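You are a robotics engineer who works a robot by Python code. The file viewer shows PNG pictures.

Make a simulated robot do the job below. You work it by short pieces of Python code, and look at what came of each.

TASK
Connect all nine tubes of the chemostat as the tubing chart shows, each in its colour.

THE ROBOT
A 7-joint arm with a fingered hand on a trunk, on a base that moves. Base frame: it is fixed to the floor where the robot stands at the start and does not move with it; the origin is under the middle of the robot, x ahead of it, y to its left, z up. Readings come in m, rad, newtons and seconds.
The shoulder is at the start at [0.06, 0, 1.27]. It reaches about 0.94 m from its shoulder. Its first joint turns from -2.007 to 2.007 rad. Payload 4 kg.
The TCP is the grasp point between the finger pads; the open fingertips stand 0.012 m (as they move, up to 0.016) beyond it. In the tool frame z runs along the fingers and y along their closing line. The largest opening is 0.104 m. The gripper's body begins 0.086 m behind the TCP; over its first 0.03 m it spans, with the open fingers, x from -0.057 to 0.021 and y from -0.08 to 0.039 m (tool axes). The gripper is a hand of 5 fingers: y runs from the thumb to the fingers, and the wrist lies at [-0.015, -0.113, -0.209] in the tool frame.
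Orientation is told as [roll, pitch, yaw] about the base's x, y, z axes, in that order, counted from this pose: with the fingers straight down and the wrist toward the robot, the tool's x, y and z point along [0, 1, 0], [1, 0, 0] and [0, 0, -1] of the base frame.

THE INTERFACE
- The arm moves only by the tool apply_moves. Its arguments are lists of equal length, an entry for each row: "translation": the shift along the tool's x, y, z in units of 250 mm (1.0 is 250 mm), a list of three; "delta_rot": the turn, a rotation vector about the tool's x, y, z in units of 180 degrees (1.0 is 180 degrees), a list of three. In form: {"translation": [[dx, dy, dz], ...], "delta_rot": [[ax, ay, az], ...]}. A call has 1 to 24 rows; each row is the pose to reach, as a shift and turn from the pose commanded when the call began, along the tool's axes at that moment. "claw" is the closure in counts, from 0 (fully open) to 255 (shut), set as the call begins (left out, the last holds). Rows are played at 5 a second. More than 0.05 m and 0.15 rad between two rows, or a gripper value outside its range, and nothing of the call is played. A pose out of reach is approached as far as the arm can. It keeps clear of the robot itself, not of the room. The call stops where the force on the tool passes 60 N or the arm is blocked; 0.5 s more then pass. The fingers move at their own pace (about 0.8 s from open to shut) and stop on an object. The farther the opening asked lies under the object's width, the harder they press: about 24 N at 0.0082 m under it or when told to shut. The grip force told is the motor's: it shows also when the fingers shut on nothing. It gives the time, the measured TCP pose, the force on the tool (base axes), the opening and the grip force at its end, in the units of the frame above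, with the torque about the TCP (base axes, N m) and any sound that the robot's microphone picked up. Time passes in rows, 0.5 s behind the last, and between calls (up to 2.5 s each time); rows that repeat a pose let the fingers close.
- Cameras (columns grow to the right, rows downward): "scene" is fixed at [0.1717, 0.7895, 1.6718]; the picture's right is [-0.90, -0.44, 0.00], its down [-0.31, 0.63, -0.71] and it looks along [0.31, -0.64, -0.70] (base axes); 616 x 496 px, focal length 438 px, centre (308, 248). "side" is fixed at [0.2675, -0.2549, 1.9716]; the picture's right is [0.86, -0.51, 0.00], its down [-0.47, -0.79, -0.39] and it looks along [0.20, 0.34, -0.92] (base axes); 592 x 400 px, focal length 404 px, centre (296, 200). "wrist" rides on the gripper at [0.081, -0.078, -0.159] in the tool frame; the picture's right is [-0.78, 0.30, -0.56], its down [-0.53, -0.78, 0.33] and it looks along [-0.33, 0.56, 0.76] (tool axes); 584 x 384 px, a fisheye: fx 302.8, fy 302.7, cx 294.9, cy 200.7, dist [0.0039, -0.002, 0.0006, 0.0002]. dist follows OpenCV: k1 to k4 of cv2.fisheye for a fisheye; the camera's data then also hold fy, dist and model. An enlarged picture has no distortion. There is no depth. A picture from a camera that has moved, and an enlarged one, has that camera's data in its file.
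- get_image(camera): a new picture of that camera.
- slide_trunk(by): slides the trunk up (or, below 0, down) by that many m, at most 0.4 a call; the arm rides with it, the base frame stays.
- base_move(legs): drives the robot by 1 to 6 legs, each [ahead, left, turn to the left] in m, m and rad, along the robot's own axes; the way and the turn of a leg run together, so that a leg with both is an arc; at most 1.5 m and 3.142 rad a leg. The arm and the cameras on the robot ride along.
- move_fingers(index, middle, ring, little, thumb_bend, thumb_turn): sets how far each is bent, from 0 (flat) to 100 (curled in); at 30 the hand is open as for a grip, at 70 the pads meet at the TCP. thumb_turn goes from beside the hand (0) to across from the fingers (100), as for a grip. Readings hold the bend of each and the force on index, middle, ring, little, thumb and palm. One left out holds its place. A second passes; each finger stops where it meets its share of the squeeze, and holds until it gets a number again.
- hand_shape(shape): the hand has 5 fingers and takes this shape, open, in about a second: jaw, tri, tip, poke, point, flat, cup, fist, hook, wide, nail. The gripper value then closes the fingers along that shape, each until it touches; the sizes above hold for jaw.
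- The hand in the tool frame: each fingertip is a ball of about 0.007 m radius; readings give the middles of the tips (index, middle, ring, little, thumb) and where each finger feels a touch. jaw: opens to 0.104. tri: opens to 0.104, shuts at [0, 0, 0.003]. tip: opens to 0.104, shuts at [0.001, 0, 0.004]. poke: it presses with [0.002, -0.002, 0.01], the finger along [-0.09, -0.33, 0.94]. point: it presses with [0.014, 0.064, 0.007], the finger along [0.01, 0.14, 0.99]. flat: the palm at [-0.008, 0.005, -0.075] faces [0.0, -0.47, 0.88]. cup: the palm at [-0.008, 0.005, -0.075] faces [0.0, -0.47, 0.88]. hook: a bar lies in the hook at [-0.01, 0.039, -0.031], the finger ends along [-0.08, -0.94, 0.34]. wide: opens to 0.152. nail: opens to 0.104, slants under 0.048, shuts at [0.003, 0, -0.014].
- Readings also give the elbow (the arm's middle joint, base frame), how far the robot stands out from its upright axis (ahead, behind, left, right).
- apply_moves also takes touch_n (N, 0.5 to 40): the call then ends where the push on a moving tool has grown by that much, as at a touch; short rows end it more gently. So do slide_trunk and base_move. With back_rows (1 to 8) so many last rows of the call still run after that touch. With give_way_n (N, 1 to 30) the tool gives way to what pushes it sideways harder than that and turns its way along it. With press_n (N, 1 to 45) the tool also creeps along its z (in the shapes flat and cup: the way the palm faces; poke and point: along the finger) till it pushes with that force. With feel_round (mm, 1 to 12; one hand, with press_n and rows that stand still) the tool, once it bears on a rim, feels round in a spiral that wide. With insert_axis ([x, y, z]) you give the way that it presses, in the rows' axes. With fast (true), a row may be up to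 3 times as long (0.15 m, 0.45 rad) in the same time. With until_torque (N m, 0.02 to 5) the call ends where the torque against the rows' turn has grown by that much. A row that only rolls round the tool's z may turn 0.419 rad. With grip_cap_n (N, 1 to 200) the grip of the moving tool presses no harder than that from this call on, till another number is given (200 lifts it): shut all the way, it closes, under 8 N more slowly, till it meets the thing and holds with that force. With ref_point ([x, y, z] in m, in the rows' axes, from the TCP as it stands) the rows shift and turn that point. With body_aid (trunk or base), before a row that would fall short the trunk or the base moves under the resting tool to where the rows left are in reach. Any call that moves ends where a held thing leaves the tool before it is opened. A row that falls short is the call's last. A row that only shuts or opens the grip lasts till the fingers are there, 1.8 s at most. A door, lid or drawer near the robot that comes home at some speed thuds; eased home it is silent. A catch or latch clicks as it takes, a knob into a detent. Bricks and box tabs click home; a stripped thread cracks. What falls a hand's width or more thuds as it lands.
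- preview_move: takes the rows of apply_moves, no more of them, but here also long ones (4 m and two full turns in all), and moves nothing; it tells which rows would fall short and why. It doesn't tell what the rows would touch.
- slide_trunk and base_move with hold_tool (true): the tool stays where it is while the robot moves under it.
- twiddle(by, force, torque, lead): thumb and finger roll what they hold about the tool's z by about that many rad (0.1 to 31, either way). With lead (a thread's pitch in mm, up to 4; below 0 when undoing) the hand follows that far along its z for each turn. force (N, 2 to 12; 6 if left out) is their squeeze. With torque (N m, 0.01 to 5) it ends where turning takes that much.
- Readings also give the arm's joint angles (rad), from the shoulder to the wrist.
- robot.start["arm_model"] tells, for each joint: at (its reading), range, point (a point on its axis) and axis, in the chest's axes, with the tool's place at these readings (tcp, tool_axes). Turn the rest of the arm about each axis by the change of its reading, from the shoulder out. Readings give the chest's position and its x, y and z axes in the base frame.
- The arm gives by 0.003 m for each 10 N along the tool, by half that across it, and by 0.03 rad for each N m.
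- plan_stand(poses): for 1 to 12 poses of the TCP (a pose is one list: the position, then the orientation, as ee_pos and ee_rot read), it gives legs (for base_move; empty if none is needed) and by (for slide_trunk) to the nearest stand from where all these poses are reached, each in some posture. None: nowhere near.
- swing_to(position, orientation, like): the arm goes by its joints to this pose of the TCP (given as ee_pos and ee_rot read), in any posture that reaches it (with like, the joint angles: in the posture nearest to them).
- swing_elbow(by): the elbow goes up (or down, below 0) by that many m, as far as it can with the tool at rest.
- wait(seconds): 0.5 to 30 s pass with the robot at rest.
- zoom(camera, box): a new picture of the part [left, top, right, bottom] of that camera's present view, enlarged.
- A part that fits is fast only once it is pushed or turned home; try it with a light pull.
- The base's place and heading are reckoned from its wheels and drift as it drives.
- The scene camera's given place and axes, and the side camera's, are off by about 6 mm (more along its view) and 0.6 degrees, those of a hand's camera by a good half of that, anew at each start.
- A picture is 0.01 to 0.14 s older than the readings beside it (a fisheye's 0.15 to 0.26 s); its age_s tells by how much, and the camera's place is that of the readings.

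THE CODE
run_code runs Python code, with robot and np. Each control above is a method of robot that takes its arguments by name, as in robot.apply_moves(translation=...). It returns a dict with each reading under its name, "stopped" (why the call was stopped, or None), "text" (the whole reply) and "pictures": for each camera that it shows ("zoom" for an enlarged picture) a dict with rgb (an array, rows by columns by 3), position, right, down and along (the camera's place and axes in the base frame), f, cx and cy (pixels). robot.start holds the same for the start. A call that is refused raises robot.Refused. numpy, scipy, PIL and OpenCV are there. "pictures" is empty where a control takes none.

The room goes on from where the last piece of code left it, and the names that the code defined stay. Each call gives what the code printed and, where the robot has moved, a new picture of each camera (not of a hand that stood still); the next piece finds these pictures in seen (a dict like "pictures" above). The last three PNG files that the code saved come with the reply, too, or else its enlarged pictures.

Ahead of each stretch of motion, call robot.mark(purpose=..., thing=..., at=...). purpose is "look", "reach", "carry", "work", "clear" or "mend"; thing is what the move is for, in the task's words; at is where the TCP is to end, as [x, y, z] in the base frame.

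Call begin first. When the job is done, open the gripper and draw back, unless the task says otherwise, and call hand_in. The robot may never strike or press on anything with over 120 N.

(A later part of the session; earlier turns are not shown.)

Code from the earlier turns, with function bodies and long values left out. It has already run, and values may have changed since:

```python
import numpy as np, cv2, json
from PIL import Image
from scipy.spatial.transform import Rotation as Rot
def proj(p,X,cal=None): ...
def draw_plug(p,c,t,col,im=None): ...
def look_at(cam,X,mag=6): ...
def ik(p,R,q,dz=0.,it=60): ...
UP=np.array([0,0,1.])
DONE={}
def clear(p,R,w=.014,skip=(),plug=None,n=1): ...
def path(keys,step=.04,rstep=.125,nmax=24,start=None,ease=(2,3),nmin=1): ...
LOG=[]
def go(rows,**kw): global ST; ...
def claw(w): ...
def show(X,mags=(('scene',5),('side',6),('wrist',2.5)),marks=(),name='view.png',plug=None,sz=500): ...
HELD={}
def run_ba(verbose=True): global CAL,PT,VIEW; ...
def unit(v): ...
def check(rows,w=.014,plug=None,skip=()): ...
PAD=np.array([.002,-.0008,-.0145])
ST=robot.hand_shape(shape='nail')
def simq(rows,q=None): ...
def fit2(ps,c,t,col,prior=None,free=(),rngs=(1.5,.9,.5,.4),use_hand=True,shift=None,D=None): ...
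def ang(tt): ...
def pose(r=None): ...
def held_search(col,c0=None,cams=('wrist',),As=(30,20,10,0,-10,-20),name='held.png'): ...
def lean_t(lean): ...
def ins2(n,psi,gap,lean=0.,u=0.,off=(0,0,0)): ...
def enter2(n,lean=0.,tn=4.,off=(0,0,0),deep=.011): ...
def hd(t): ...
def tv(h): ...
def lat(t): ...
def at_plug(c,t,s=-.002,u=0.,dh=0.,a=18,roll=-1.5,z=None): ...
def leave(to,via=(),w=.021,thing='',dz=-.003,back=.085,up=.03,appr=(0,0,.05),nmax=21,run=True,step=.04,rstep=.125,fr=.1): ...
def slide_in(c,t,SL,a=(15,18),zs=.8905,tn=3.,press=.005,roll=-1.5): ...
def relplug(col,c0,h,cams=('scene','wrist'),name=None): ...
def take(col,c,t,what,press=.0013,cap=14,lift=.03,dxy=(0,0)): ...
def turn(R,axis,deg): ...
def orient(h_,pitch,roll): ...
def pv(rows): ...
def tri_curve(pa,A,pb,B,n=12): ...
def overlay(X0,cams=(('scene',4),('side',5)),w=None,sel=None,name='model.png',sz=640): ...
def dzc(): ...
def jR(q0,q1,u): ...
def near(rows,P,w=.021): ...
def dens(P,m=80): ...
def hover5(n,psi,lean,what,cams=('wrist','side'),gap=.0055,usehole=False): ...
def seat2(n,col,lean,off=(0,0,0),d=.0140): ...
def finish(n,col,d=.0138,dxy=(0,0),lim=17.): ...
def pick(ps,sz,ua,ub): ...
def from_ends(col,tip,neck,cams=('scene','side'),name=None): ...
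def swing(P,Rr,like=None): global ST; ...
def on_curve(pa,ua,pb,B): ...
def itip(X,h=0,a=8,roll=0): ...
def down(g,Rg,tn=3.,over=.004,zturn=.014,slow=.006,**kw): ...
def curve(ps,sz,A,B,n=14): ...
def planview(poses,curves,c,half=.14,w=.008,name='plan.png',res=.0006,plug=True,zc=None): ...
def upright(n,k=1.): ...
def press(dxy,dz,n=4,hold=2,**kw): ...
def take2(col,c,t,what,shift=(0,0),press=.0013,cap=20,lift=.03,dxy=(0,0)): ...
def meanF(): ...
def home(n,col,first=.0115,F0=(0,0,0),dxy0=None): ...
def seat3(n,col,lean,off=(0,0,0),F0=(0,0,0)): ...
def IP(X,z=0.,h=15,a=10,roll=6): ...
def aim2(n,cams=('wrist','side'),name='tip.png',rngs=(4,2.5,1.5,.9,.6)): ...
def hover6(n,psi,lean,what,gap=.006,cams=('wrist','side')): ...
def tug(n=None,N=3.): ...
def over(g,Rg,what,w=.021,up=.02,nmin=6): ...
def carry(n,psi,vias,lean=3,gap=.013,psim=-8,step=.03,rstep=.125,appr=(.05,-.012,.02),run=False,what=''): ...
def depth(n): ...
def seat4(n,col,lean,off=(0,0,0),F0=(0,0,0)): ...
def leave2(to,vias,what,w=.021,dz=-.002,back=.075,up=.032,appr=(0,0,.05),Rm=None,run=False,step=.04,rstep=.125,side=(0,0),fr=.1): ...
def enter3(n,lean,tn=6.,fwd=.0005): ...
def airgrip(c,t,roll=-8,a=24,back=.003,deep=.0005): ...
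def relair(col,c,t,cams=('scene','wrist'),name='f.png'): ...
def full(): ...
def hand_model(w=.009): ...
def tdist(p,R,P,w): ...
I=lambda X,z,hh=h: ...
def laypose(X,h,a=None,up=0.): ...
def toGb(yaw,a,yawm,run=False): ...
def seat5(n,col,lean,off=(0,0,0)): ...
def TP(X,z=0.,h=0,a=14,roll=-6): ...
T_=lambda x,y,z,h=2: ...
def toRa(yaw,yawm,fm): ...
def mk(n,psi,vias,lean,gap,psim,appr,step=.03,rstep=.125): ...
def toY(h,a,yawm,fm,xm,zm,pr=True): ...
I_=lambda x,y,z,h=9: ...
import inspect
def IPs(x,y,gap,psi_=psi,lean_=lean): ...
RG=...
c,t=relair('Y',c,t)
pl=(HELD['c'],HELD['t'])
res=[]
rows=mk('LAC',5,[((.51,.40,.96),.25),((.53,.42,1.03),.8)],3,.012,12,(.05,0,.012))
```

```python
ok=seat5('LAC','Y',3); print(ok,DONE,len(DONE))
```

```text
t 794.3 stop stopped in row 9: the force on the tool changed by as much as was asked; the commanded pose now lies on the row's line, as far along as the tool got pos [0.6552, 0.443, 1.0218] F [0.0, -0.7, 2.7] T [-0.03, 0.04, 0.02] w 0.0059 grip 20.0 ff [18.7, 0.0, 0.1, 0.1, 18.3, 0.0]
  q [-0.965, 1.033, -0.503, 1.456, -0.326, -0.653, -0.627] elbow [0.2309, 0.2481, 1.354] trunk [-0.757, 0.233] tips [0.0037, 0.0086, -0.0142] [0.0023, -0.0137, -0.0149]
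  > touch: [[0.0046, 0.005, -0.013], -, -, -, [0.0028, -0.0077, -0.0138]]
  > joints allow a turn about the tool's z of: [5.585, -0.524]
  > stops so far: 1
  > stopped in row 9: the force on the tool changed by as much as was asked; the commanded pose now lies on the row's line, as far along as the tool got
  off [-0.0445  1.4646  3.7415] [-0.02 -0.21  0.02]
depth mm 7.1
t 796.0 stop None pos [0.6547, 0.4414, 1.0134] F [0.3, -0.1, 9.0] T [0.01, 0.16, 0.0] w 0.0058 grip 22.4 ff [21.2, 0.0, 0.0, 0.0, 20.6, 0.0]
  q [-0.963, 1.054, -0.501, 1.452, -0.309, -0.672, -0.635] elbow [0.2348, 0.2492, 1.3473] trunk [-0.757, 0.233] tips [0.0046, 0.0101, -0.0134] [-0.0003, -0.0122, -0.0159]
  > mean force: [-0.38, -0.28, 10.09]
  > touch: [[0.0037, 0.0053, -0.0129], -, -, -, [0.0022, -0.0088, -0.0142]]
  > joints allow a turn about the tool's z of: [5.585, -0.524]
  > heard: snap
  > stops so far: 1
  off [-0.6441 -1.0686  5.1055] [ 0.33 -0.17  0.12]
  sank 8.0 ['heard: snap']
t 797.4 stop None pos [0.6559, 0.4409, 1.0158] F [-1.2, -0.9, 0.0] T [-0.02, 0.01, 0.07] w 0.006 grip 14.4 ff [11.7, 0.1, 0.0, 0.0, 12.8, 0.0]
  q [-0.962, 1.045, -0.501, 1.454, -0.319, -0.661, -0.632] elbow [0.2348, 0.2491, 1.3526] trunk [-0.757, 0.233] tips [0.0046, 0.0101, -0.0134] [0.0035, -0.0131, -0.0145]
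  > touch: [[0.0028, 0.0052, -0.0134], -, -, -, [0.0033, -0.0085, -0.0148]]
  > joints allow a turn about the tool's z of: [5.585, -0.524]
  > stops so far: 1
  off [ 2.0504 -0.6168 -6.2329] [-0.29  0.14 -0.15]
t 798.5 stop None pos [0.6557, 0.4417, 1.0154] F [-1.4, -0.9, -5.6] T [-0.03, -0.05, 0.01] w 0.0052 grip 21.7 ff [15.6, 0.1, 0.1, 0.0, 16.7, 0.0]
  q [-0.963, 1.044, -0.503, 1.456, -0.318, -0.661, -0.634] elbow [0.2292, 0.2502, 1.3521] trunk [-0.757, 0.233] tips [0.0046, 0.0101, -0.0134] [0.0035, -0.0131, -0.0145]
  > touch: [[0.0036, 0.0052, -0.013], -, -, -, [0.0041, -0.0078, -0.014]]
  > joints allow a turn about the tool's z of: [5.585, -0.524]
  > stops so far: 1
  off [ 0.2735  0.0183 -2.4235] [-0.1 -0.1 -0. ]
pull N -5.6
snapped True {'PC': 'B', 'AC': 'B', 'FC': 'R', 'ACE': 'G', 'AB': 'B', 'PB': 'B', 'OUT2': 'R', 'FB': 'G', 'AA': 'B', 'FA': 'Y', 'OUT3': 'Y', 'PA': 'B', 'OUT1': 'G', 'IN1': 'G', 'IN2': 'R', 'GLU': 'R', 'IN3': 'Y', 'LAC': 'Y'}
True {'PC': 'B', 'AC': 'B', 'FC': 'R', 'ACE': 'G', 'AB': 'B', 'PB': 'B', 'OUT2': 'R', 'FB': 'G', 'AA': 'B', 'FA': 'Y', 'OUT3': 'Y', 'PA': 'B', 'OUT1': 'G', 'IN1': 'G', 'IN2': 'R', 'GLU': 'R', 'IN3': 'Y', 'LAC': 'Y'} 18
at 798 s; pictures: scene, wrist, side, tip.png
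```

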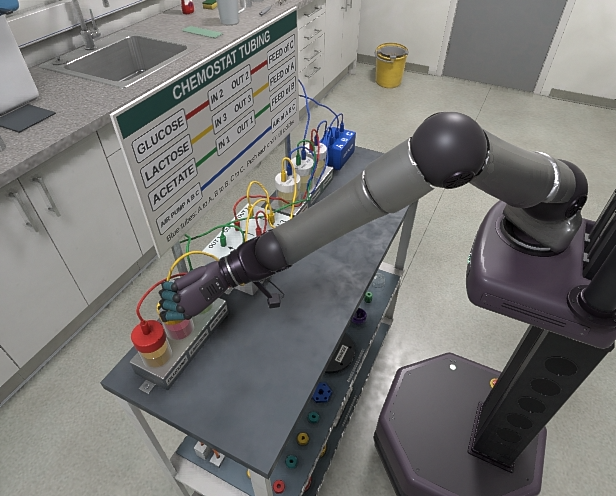

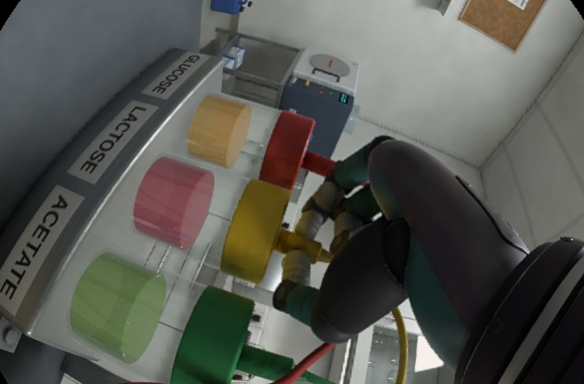

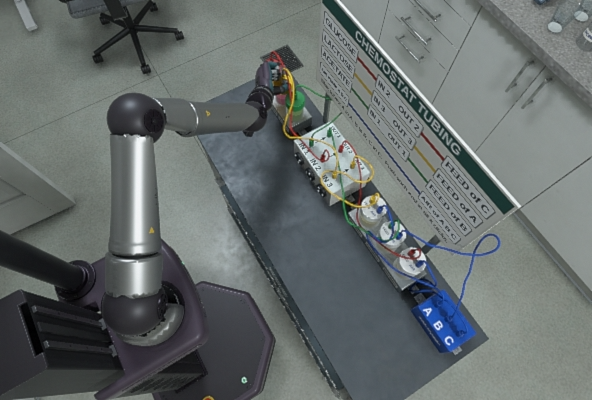

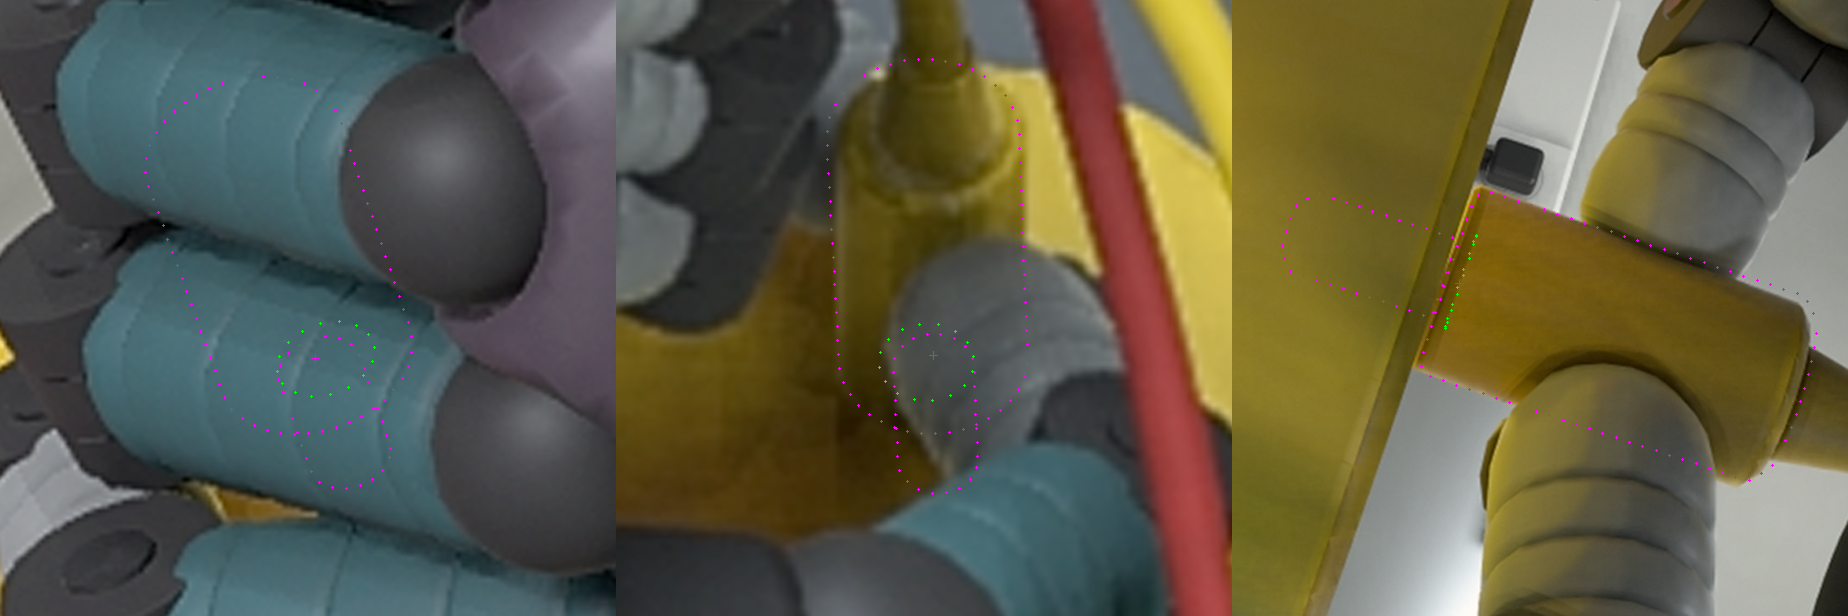

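```python
p,R=pose(); zh=unit(np.r_[R[:2,2],0]); p1=p+[0,0,-.0005]
keys=[(p1-zh*.03+[0,0,.006],R),(p1-zh*.07+[0,0,.018],R),(p1-zh*.11+[0,-.002,.035],R)]
rows1=[(p1,R)]*2+path(keys,start=(p1,R),step=.025,ease=(4,0),nmax=21)
st=rows1[-1]; rows2=path([(np.array([.45,.41,1.10]),R)],start=st,step=.025,ease=(0,3)); rows2+=[rows2[-1]]*2
print([int(clear(*r,.021,skip=('plugLAC','neckLAC'))[0]*1000) for r in rows1]); qs,e=simq(rows1+rows2); print(qs[::2].round(2),e); print(clear(*st,.104))
if check(rows1,w=.021) and np.abs(np.diff(qs,axis=0)).max()<.2:
    robot.mark(purpose='clear',thing='let go of the yellow tube end in the LACTOSE bottle',at=rows2[-1][0].tolist())
    go(rows1,claw=claw(.021))
    if ST['stopped'] is None and check(rows2,w=.104): go(rows2,claw=0)
    full()
```

```text
[5, 5, 6, 8, 12, 23, 43, 65, 87]
[[-0.96  1.05 -0.5   1.44 -0.32 -0.66 -0.63]
 [-0.97  1.04 -0.5   1.46 -0.31 -0.66 -0.64]
 [-1.02  1.   -0.51  1.54 -0.27 -0.68 -0.67]
 [-1.1   0.92 -0.53  1.68 -0.21 -0.71 -0.73]
 [-1.19  0.83 -0.55  1.82 -0.14 -0.72 -0.79]
 [-1.29  0.72 -0.58  1.95 -0.08 -0.72 -0.86]
 [-1.39  0.61 -0.6   2.05 -0.   -0.7  -0.94]
 [-1.43  0.56 -0.6   2.09  0.04 -0.69 -0.99]
 [-1.43  0.56 -0.6   2.09  0.04 -0.69 -0.99]] 4.1426737342878106e-05
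(0.0644, 'ACE', 'ttip')
rows 9 steps [0.023 0.   ] least 0 (0.0009, 'plugLAC', 'mDIP') end (0.0877, 'LAC', 'itip') forearm (0.112, 'pump') qend [-1.19  0.83 -0.55  1.82 -0.14 -0.72 -0.79] ik 0.0
   ['every row is in reach']
t 802.3 stop None pos [0.5473, 0.4287, 1.053] F [0.2, 0.2, 0.0] T [0.02, -0.01, 0.02] w 0.0203 grip 0.1 ff [0.0, 0.0, 0.0, 0.1, 0.0, 0.0]
  q [-1.19, 0.82, -0.555, 1.826, -0.148, -0.728, -0.787] elbow [0.1556, 0.2382, 1.415] trunk [-0.756, 0.234] tips [0.0021, 0.0174, -0.0137] [0.0019, -0.0182, -0.0146]
  > joints allow a turn about the tool's z of: [5.411, -0.698]
  > stops so far: 1
  off [ 1.2277 -0.4835  2.2351] [ 0.27 -0.03 -0.12]
rows 8 steps [0.024 0.004] least 0 (0.0883, 'ACE', 'ttip') end (0.1729, 'ACE', 'ttip') forearm (0.212, 'table') qend [-1.42  0.56 -0.6   2.09  0.04 -0.69 -0.99] ik 0.0
   ['every row is in reach']
t 804.1 stop None pos [0.4482, 0.4111, 1.101] F [0.3, -0.8, 0.0] T [0.01, -0.01, -0.03] w 0.099 grip 0.1 ff [0.1, 0.1, 0.1, 0.0, 0.0, 0.1]
  q [-1.475, 0.569, -0.654, 2.1, 0.03, -0.686, -0.949] elbow [0.0797, 0.1858, 1.4723] trunk [-0.756, 0.234] tips [-0.0001, 0.0578, 0.0016] [0.0001, -0.0585, 0.0019]
  > mean force: [0.14, 0.36, 0.22]
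  > joints allow a turn about the tool's z of: [6.109, -3.84]
  > stops so far: 1
  off [-1.6743  0.691   1.3438] [ 0.13  0.01 -0.02]
at 804 s; pictures: scene, wrist, side, a.png, b.png
```

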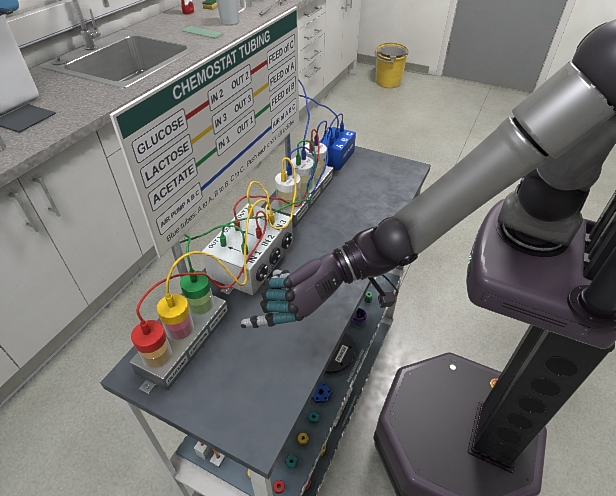

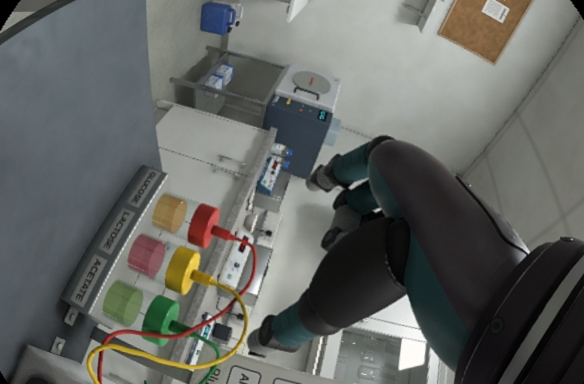

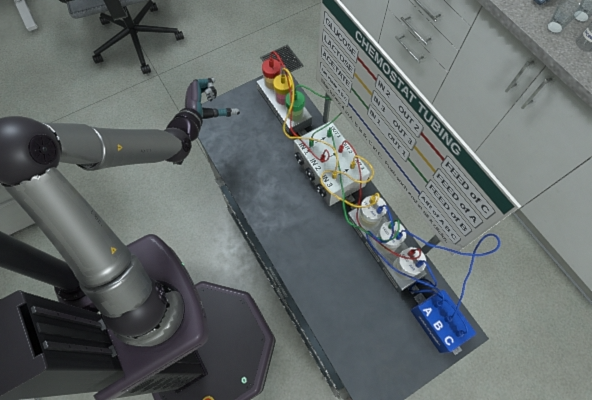

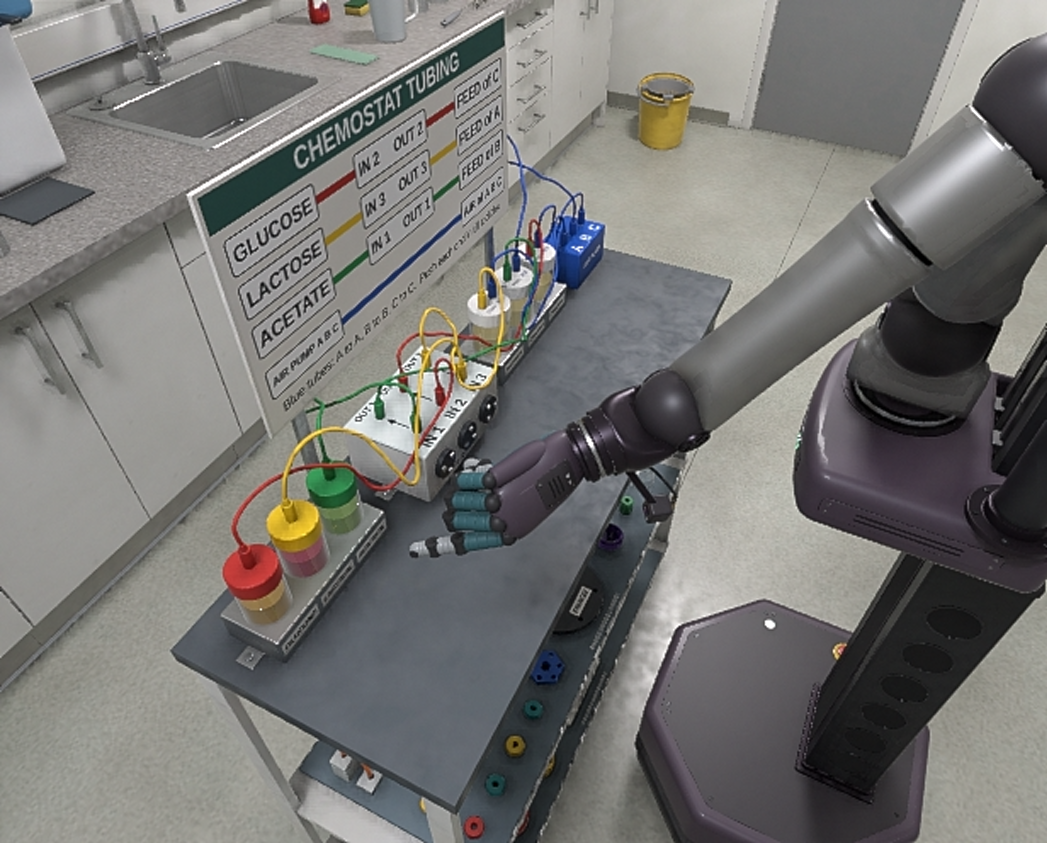

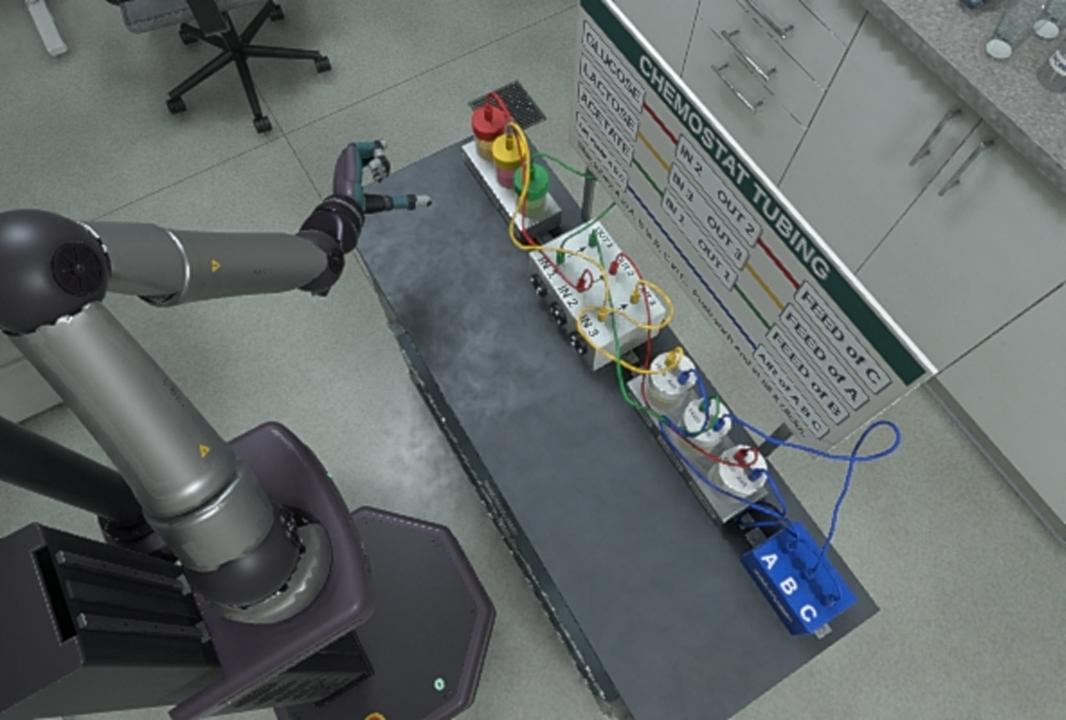

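```python
ps=show(np.array([0.64,0.42,1.01]),mags=(('scene',4),('side',5)),sz=560,name='v1.png')
ps=show(np.array([0.64,0.165,0.99]),mags=(('scene',5),('side',4.5)),sz=600,name='v2.png')
ps=show(np.array([0.65,-0.21,1.01]),mags=(('scene',4.5),('side',2.6)),sz=600,name='v3.png')
```

```text
at 804 s; pictures: v1.png, v2.png, v3.png
```

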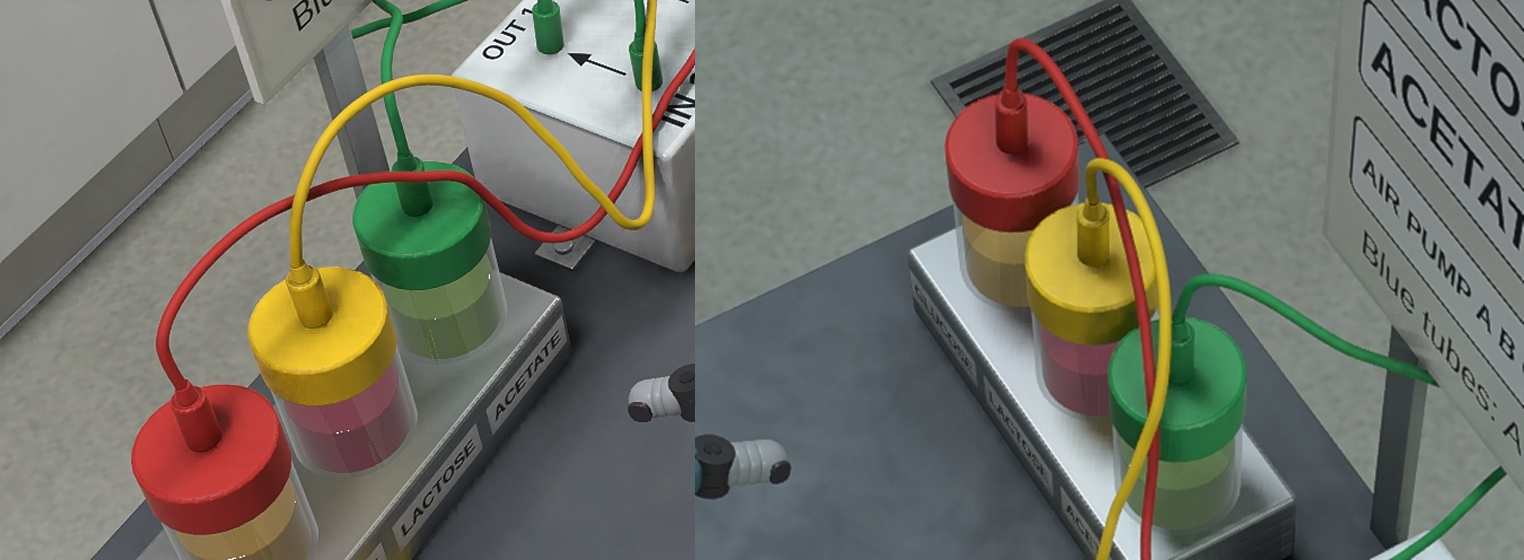

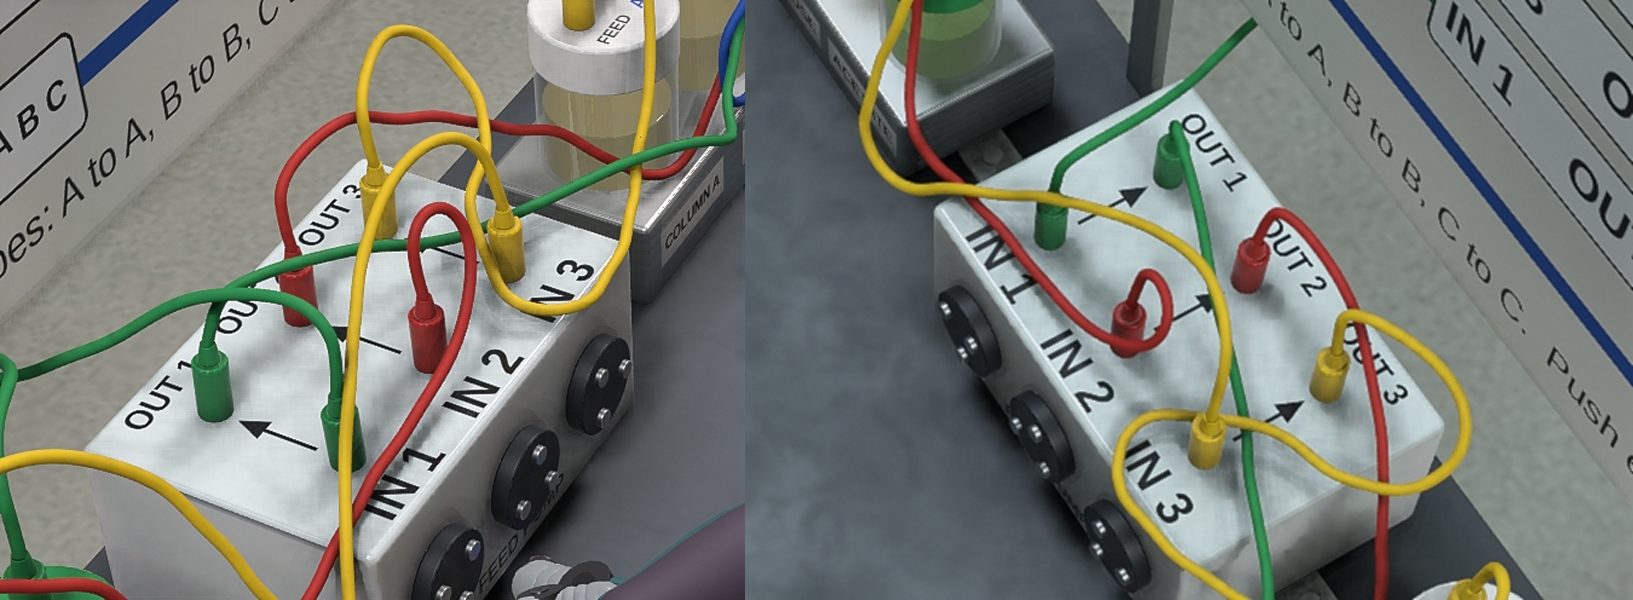

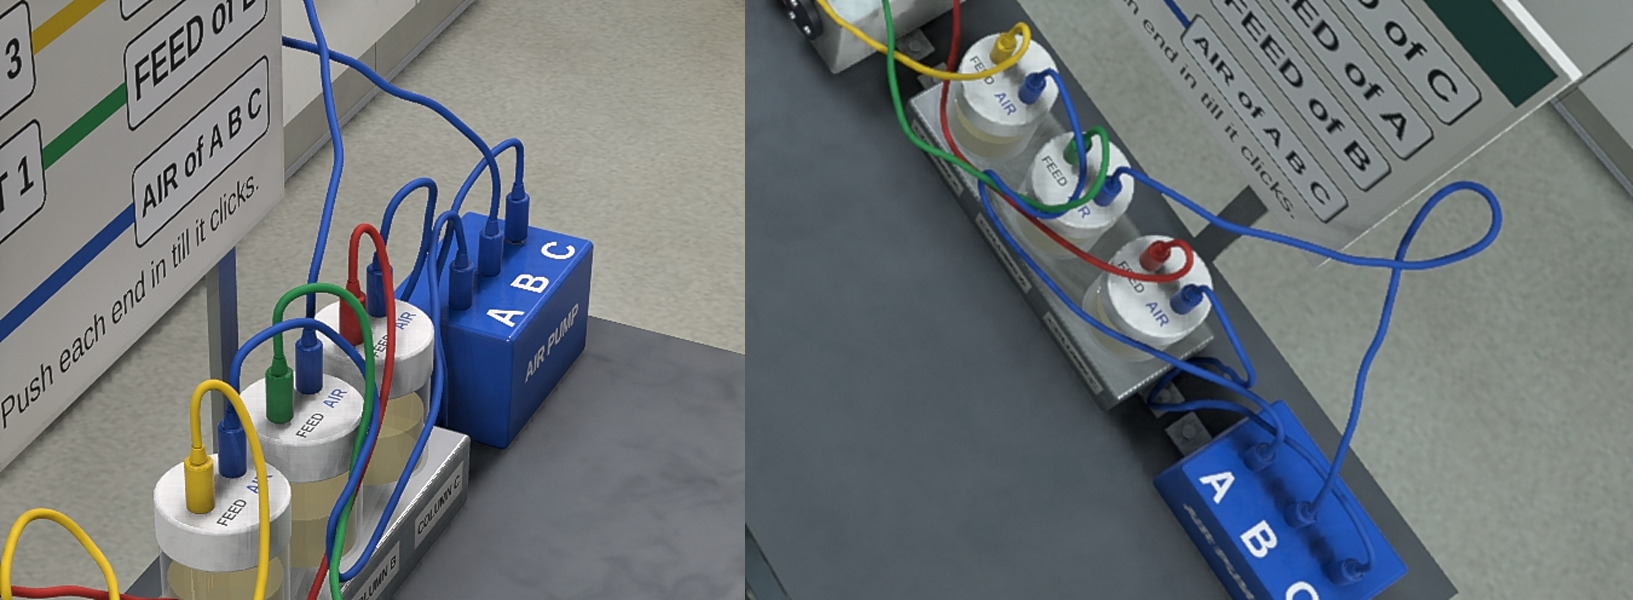

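```python
ims=[]
for n in ('PA','PB','PC'):
    row=[]
    for cam in ('scene','side'):
        q=look_at(cam,PT[n]+[0,0,.012],14); im=q['rgb'].copy()
        draw_plug(q,PT[n]+[0,0,.014],-UP,im=im)
        s=400/im.shape[0]; im=cv2.resize(im,None,fx=s,fy=s,interpolation=cv2.INTER_CUBIC)[:400]; w=im.shape[1]; row.append(im[:,w//2-150:w//2+150])
    ims.append(np.hstack(row))
Image.fromarray(np.hstack(ims)).save('v1.png')
for n,col in DONE.items():
    c0=PT[n]+[0,0,.014]; pz=[look_at(k,c0,6) for k in('scene','side')]
    try:
        c,t,i=fit2(pz,c0,-UP,col,prior=lambda c,t:np.r_[(c-c0)[:2]/.0004,t[:2]/.02],use_hand=False,shift=[.05,.05],rngs=(3,2,1.2,.8))
        print(n,col,((c-c0)*1000).round(1),i['inl'],i['n'])
    except Exception as e: print(n,'fit failed',e)
```

```text
Traceback (most recent call last):
  File "code366", line 6, in <module>
    draw_plug(q,PT[n]+[0,0,.014],-UP,im=im)
    ~~~~~~~~~^^^^^^^^^^^^^^^^^^^^^^^^^^^^^^
TypeError: draw_plug() missing 1 required positional argument: 'col'
at 804 s; pictures: 2661_zoom.png
```

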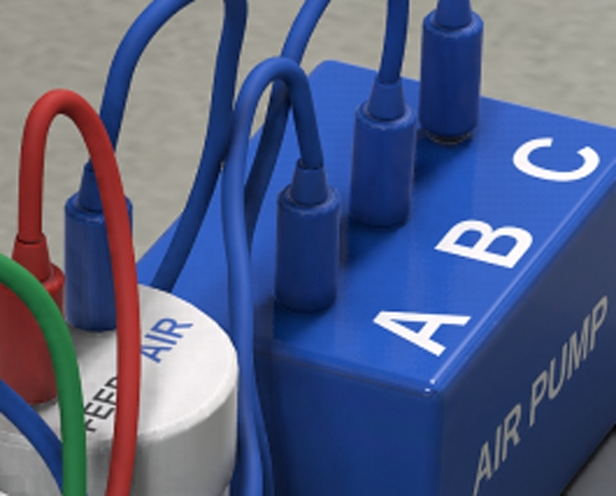

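```python
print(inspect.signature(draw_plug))
ims=[]
for n in ('PA','PB','PC'):
    row=[]
    for cam in ('scene','side'):
        q=look_at(cam,PT[n]+[0,0,.012],14); im=q['rgb'].copy()
        for z,cl in ((0,(0,255,0)),(.026,(255,0,255))):
            for a in np.linspace(0,2*np.pi,28,endpoint=False):
                u=proj(q,PT[n]+[.007*np.cos(a),.007*np.sin(a),z]); cv2.circle(im,(int(round(u[0]-.5)),int(round(u[1]-.5))),0,cl,-1)
        h,w=im.shape[:2]; u=proj(q,PT[n]+[0,0,.014]); x0,y0=int(u[0])-75,int(u[1])-120
        im=np.pad(im,((150,150),(150,150),(0,0)))[y0+150:y0+390,x0+150:x0+300]; row.append(cv2.resize(im,None,fx=2,fy=2,interpolation=cv2.INTER_CUBIC))
    ims.append(np.hstack(row))
Image.fromarray(np.hstack(ims)).save('v1.png')
for n,col in DONE.items():
    c0=PT[n]+[0,0,.014]; pz=[look_at(k,c0,6) for k in('scene','side')]
    try:
        c,t,i=fit2(pz,c0,-UP,col,prior=lambda c,t:np.r_[(c-c0)[:2]/.0004,t[:2]/.02],use_hand=False,shift=[.05,.05],rngs=(3,2,1.2,.8))
        print(n,col,((c-c0)*1000).round(1),i['inl'],i['n'])
    except Exception as e: print(n,'fit failed',e)
for k,r in enumerate(LOG):
    if r.get('text') and 'heard' in r['text']: print(k,round(r['time'],1) if 'time' in r else '',np.round(r['ee_pos'],4),[l for l in r['text'].split('\n') if 'heard' in l])
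```

```text
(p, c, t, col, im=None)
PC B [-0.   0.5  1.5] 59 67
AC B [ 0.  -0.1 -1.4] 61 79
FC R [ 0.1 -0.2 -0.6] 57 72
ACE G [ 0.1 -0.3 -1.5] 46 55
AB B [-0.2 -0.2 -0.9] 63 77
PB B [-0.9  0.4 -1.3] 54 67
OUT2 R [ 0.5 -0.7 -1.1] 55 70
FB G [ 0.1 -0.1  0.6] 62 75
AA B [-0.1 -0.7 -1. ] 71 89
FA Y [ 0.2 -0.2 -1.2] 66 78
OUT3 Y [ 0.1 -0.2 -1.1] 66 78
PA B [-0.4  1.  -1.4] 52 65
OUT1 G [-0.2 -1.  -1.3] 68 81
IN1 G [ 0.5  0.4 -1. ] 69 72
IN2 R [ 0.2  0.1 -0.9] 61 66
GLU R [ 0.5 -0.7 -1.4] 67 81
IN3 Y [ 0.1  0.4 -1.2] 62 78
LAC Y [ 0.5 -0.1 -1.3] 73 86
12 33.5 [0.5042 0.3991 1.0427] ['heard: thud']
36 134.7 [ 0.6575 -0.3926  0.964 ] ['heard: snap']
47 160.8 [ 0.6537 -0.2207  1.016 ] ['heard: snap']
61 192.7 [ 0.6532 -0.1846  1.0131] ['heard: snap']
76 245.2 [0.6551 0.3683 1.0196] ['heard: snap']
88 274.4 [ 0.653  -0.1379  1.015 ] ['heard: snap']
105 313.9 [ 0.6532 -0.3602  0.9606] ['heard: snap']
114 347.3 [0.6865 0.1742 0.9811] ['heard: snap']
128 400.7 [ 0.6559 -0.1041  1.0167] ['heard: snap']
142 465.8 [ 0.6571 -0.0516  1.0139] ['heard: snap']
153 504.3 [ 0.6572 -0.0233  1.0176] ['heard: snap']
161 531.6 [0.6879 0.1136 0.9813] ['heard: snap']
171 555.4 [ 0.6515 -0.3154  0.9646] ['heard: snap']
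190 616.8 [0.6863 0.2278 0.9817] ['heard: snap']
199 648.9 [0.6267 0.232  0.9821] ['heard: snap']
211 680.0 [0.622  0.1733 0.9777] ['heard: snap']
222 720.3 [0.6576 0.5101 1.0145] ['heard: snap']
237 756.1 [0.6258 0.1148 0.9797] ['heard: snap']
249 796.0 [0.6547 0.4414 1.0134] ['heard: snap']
at 804 s; pictures: v1.png
```

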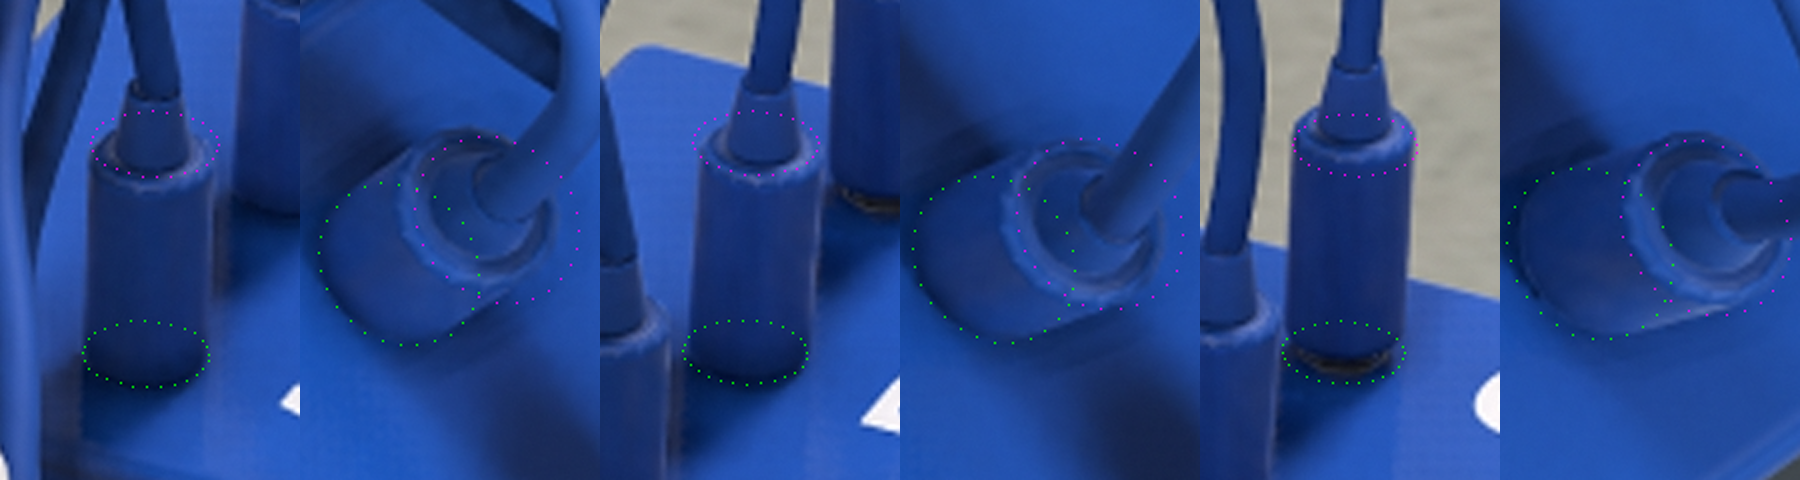

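```python
for k in list(range(33,41))+list(range(45,50))+list(range(125,132)):
    r=LOG[k]; print(k,round(r['time'],1),np.round(r['ee_pos'],4),np.round(r['contact_force'],1),round(r['width'],4),(r['stopped'] or '')[:50],[l for l in r['text'].split('\n') if 'heard' in l or 'mean' in l])
def closeup(ns,name,cams=('scene','side')):
    ims=[]
    for n in ns:
        for cam in cams:
            q=look_at(cam,PT[n]+[0,0,.012],14); im=q['rgb'].copy()
            for z,cl in ((0,(255,255,0)),(.026,(255,0,255))):
                for a in np.linspace(0,2*np.pi,20,endpoint=False):
                    u=proj(q,PT[n]+[.007*np.cos(a),.007*np.sin(a),z]); cv2.circle(im,(int(round(u[0]-.5)),int(round(u[1]-.5))),0,cl,-1)
            u=proj(q,PT[n]+[0,0,.014]); sc=np.linalg.norm(proj(q,PT[n]+q['right']*.018)-proj(q,PT[n])); hw,hh=int(sc),int(sc*1.6)
            im=np.pad(im,((400,400),(400,400),(0,0)))[int(u[1])+400-hh:int(u[1])+400+hh,int(u[0])+400-hw:int(u[0])+400+hw]; ims.append(cv2.resize(im,(290,464),interpolation=cv2.INTER_CUBIC))
    Image.fromarray(np.hstack(ims)).save(name)
closeup(('FA','FB','FC'),'v1.png'); closeup(('AA','AB','AC'),'v2.png')
```

```text
33 108.0 [ 0.6572 -0.3933  0.9919] [-0.1 -0.2 -0.5] 0.0076  []
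34 124.5 [ 0.6562 -0.3912  0.9847] [ 0.5  0.2 -0.5] 0.0075  []
35 132.5 [ 0.6564 -0.3932  0.972 ] [0.  0.8 2.2] 0.0069 stopped in row 10: the force on the tool changed b []
36 134.7 [ 0.6575 -0.3926  0.964 ] [-0.9  0.1  8.5] 0.0068  ['heard: snap']
37 136.9 [ 0.6573 -0.3939  0.9708] [-0.8  0.8 -8.4] 0.0061  []
38 139.1 [ 0.608  -0.3846  1.0028] [ 0.   0.  -0.6] 0.0248  []
39 143.9 [0.4618 0.0221 0.8957] [0.6 0.2 0.1] 0.0204  []
40 146.1 [0.4657 0.0194 0.8783] [ 0.2 -1.   0.7] 0.021 stopped in row 7: the force on the tool changed by []
45 158.0 [ 0.6538 -0.2204  1.0251] [-0.6  0.4  0. ] 0.0067 stopped in row 10: the force on the tool changed b []
46 159.6 [ 0.653  -0.2197  1.0212] [1.1 0.5 9.1] 0.0067  []
47 160.8 [ 0.6537 -0.2207  1.016 ] [ 0.2  0.8 11.3] 0.0067  ['heard: snap']
48 162.1 [ 0.6534 -0.2211  1.0191] [ 0.1  0.1 -2.5] 0.006  []
49 166.9 [0.4847 0.2134 0.9026] [ 0.3 -0.9  0.6] 0.0245  []
125 391.9 [ 0.6557 -0.1051  1.0342] [-0.8 -0.1 -0.4] 0.0069  []
126 397.1 [ 0.6558 -0.104   1.0285] [ 0.8 -1.6 -0.4] 0.0061 stopped in row 8: the force on the tool changed by []
127 399.0 [ 0.6537 -0.1035  1.0214] [2.3 0.2 1.5] 0.006 stopped in row 5: the force on the tool changed by []
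128 400.7 [ 0.6559 -0.1041  1.0167] [-1.2 -0.3 13.9] 0.0054  ['mean force: [-1.48, -0.75, 12.55]', 'heard: snap']
129 402.0 [ 0.6539 -0.1036  1.0211] [ 0.3 -2.7 -8.1] 0.0051  []
130 405.2 [ 0.5161 -0.0209  1.0582] [ 0.   0.5 -0.4] 0.0224  []
131 409.1 [ 0.342  -0.0603  0.9163] [ 0.4 -0.6  1. ] 0.0918  []
at 804 s; pictures: v1.png, v2.png
```

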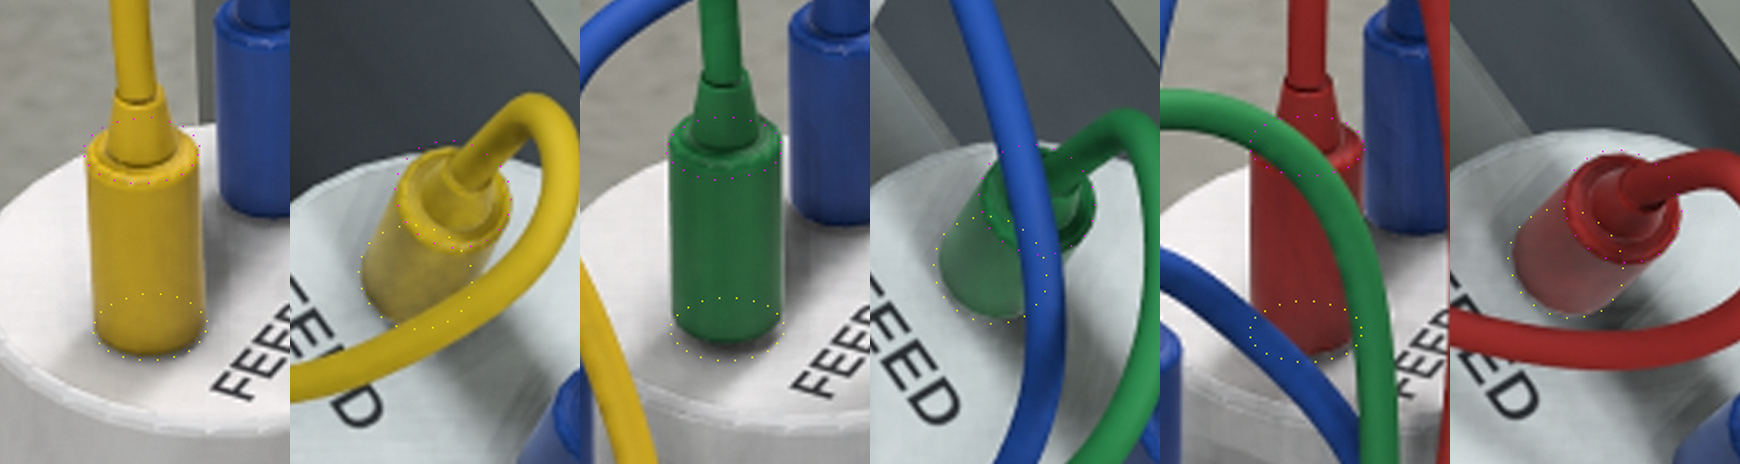

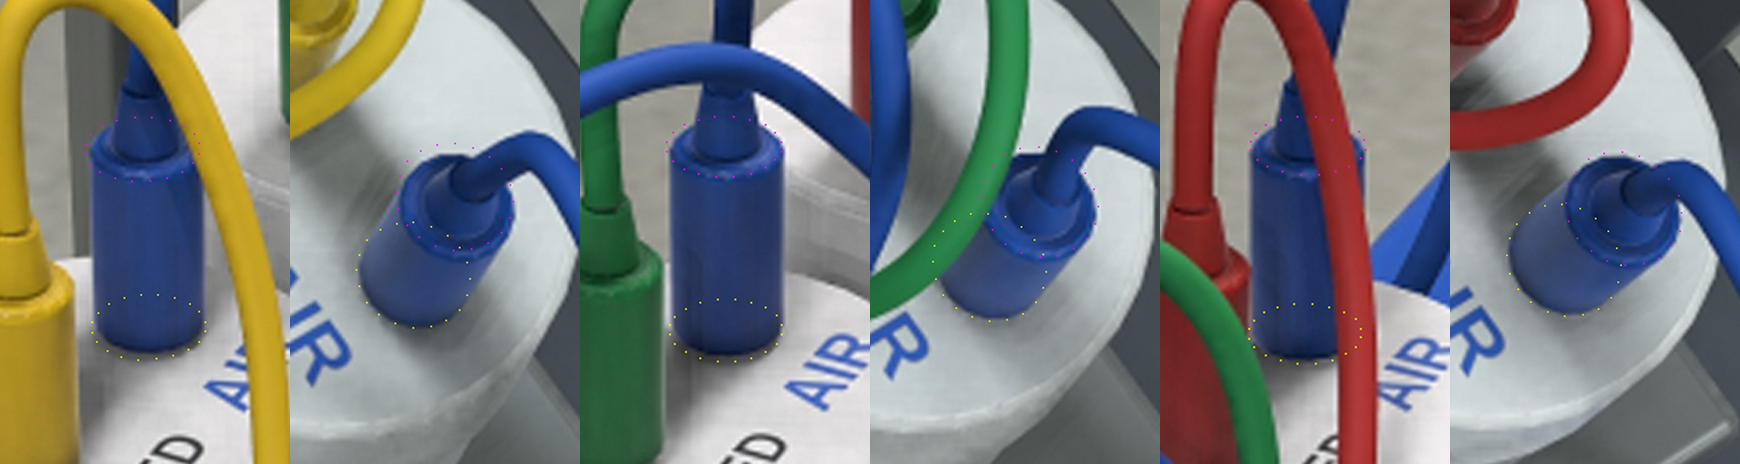

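```python
print({n:PT[n].round(4) for n in('FA','AA','FB','AB','FC','AC','PA','PB','PC')})
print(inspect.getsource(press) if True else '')
def regrip(n,psi,a,h=.017,roll=0.):
    "pinch point on the standing plug, h over the port; fingers point along psi, a deg below level"
    ps_,a_=np.radians(psi),np.radians(a); d=np.array([np.cos(ps_),np.sin(ps_),0]); z=d*np.cos(a_)-UP*np.sin(a_); y=np.cross(UP,d); x=np.cross(y,z)
    Rr=np.c_[x,y,z]@Rot.from_rotvec([0,0,np.radians(roll)]).as_matrix(); return PT[n]+UP*h-Rr@PAD,Rr
print(regrip('LAC',5,23)[1].round(2),pose()[1].round(2))
for n in('FB','PC'):
  print(n)
  for a in (10,20,30,40,50,60):
    out=[]
    for psi in range(-70,75,10):
        p_,R_=regrip(n,psi,a,.019); c_=clear(p_,R_,.021,skip=('plug'+n,'neck'+n)); q,e=ik(p_,R_,np.array([-.5,1.0,-.7,1.8,-.8,-1.5,-.6]),dz=-.1)
        out.append('%d:%d%s'%(psi,c_[0]*1000,'' if e<.001 else '!'))
    print(' a',a,' '.join(out))
ps=show(np.array([0.63,-0.10,1.02]),mags=(('scene',6),('side',4.5)),sz=600,name='v1.png')
ps2=show(np.array([0.64,-0.34,0.99]),mags=(('scene',6),('side',4.5)),sz=600,name='v2.png')
```

```text
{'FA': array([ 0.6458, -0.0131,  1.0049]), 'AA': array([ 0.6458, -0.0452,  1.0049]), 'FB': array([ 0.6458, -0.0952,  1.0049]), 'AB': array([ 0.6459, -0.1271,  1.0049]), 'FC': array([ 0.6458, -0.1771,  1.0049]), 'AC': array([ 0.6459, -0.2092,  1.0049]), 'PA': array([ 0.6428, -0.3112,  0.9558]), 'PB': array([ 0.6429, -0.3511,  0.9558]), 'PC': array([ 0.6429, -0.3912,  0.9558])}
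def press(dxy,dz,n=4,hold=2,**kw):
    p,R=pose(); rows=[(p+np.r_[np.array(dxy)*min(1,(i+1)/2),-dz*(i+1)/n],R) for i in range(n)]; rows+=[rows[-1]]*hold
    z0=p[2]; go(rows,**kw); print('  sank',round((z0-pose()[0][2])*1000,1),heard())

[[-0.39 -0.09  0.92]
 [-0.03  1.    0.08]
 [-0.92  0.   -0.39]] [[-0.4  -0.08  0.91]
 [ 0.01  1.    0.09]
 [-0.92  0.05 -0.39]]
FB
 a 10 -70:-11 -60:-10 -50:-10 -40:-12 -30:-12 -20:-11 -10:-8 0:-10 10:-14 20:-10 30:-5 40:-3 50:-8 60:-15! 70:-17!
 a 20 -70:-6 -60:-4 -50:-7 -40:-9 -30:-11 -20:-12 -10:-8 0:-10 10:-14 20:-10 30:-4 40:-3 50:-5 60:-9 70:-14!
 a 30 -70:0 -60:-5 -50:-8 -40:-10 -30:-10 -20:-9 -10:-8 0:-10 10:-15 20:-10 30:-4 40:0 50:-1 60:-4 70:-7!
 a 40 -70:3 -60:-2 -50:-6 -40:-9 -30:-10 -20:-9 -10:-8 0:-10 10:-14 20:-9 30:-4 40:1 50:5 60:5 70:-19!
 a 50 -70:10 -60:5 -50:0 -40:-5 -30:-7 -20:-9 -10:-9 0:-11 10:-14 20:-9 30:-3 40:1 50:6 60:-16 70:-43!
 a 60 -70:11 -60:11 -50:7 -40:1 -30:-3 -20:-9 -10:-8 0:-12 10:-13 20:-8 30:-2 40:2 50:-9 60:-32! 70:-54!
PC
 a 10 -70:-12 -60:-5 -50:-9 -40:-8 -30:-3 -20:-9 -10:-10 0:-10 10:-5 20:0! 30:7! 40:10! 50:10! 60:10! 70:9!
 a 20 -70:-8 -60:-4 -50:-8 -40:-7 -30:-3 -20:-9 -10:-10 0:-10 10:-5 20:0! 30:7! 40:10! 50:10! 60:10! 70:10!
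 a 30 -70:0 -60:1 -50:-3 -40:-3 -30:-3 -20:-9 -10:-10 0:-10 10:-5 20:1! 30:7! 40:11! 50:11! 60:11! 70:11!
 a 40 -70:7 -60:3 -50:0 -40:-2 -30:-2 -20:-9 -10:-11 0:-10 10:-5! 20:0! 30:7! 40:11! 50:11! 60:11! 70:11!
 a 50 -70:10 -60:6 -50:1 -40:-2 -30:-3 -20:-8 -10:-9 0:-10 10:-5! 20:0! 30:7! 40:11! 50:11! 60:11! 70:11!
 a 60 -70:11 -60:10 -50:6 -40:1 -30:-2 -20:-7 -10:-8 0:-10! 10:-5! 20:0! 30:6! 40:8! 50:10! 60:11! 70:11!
at 804 s; pictures: v1.png, v2.png
```

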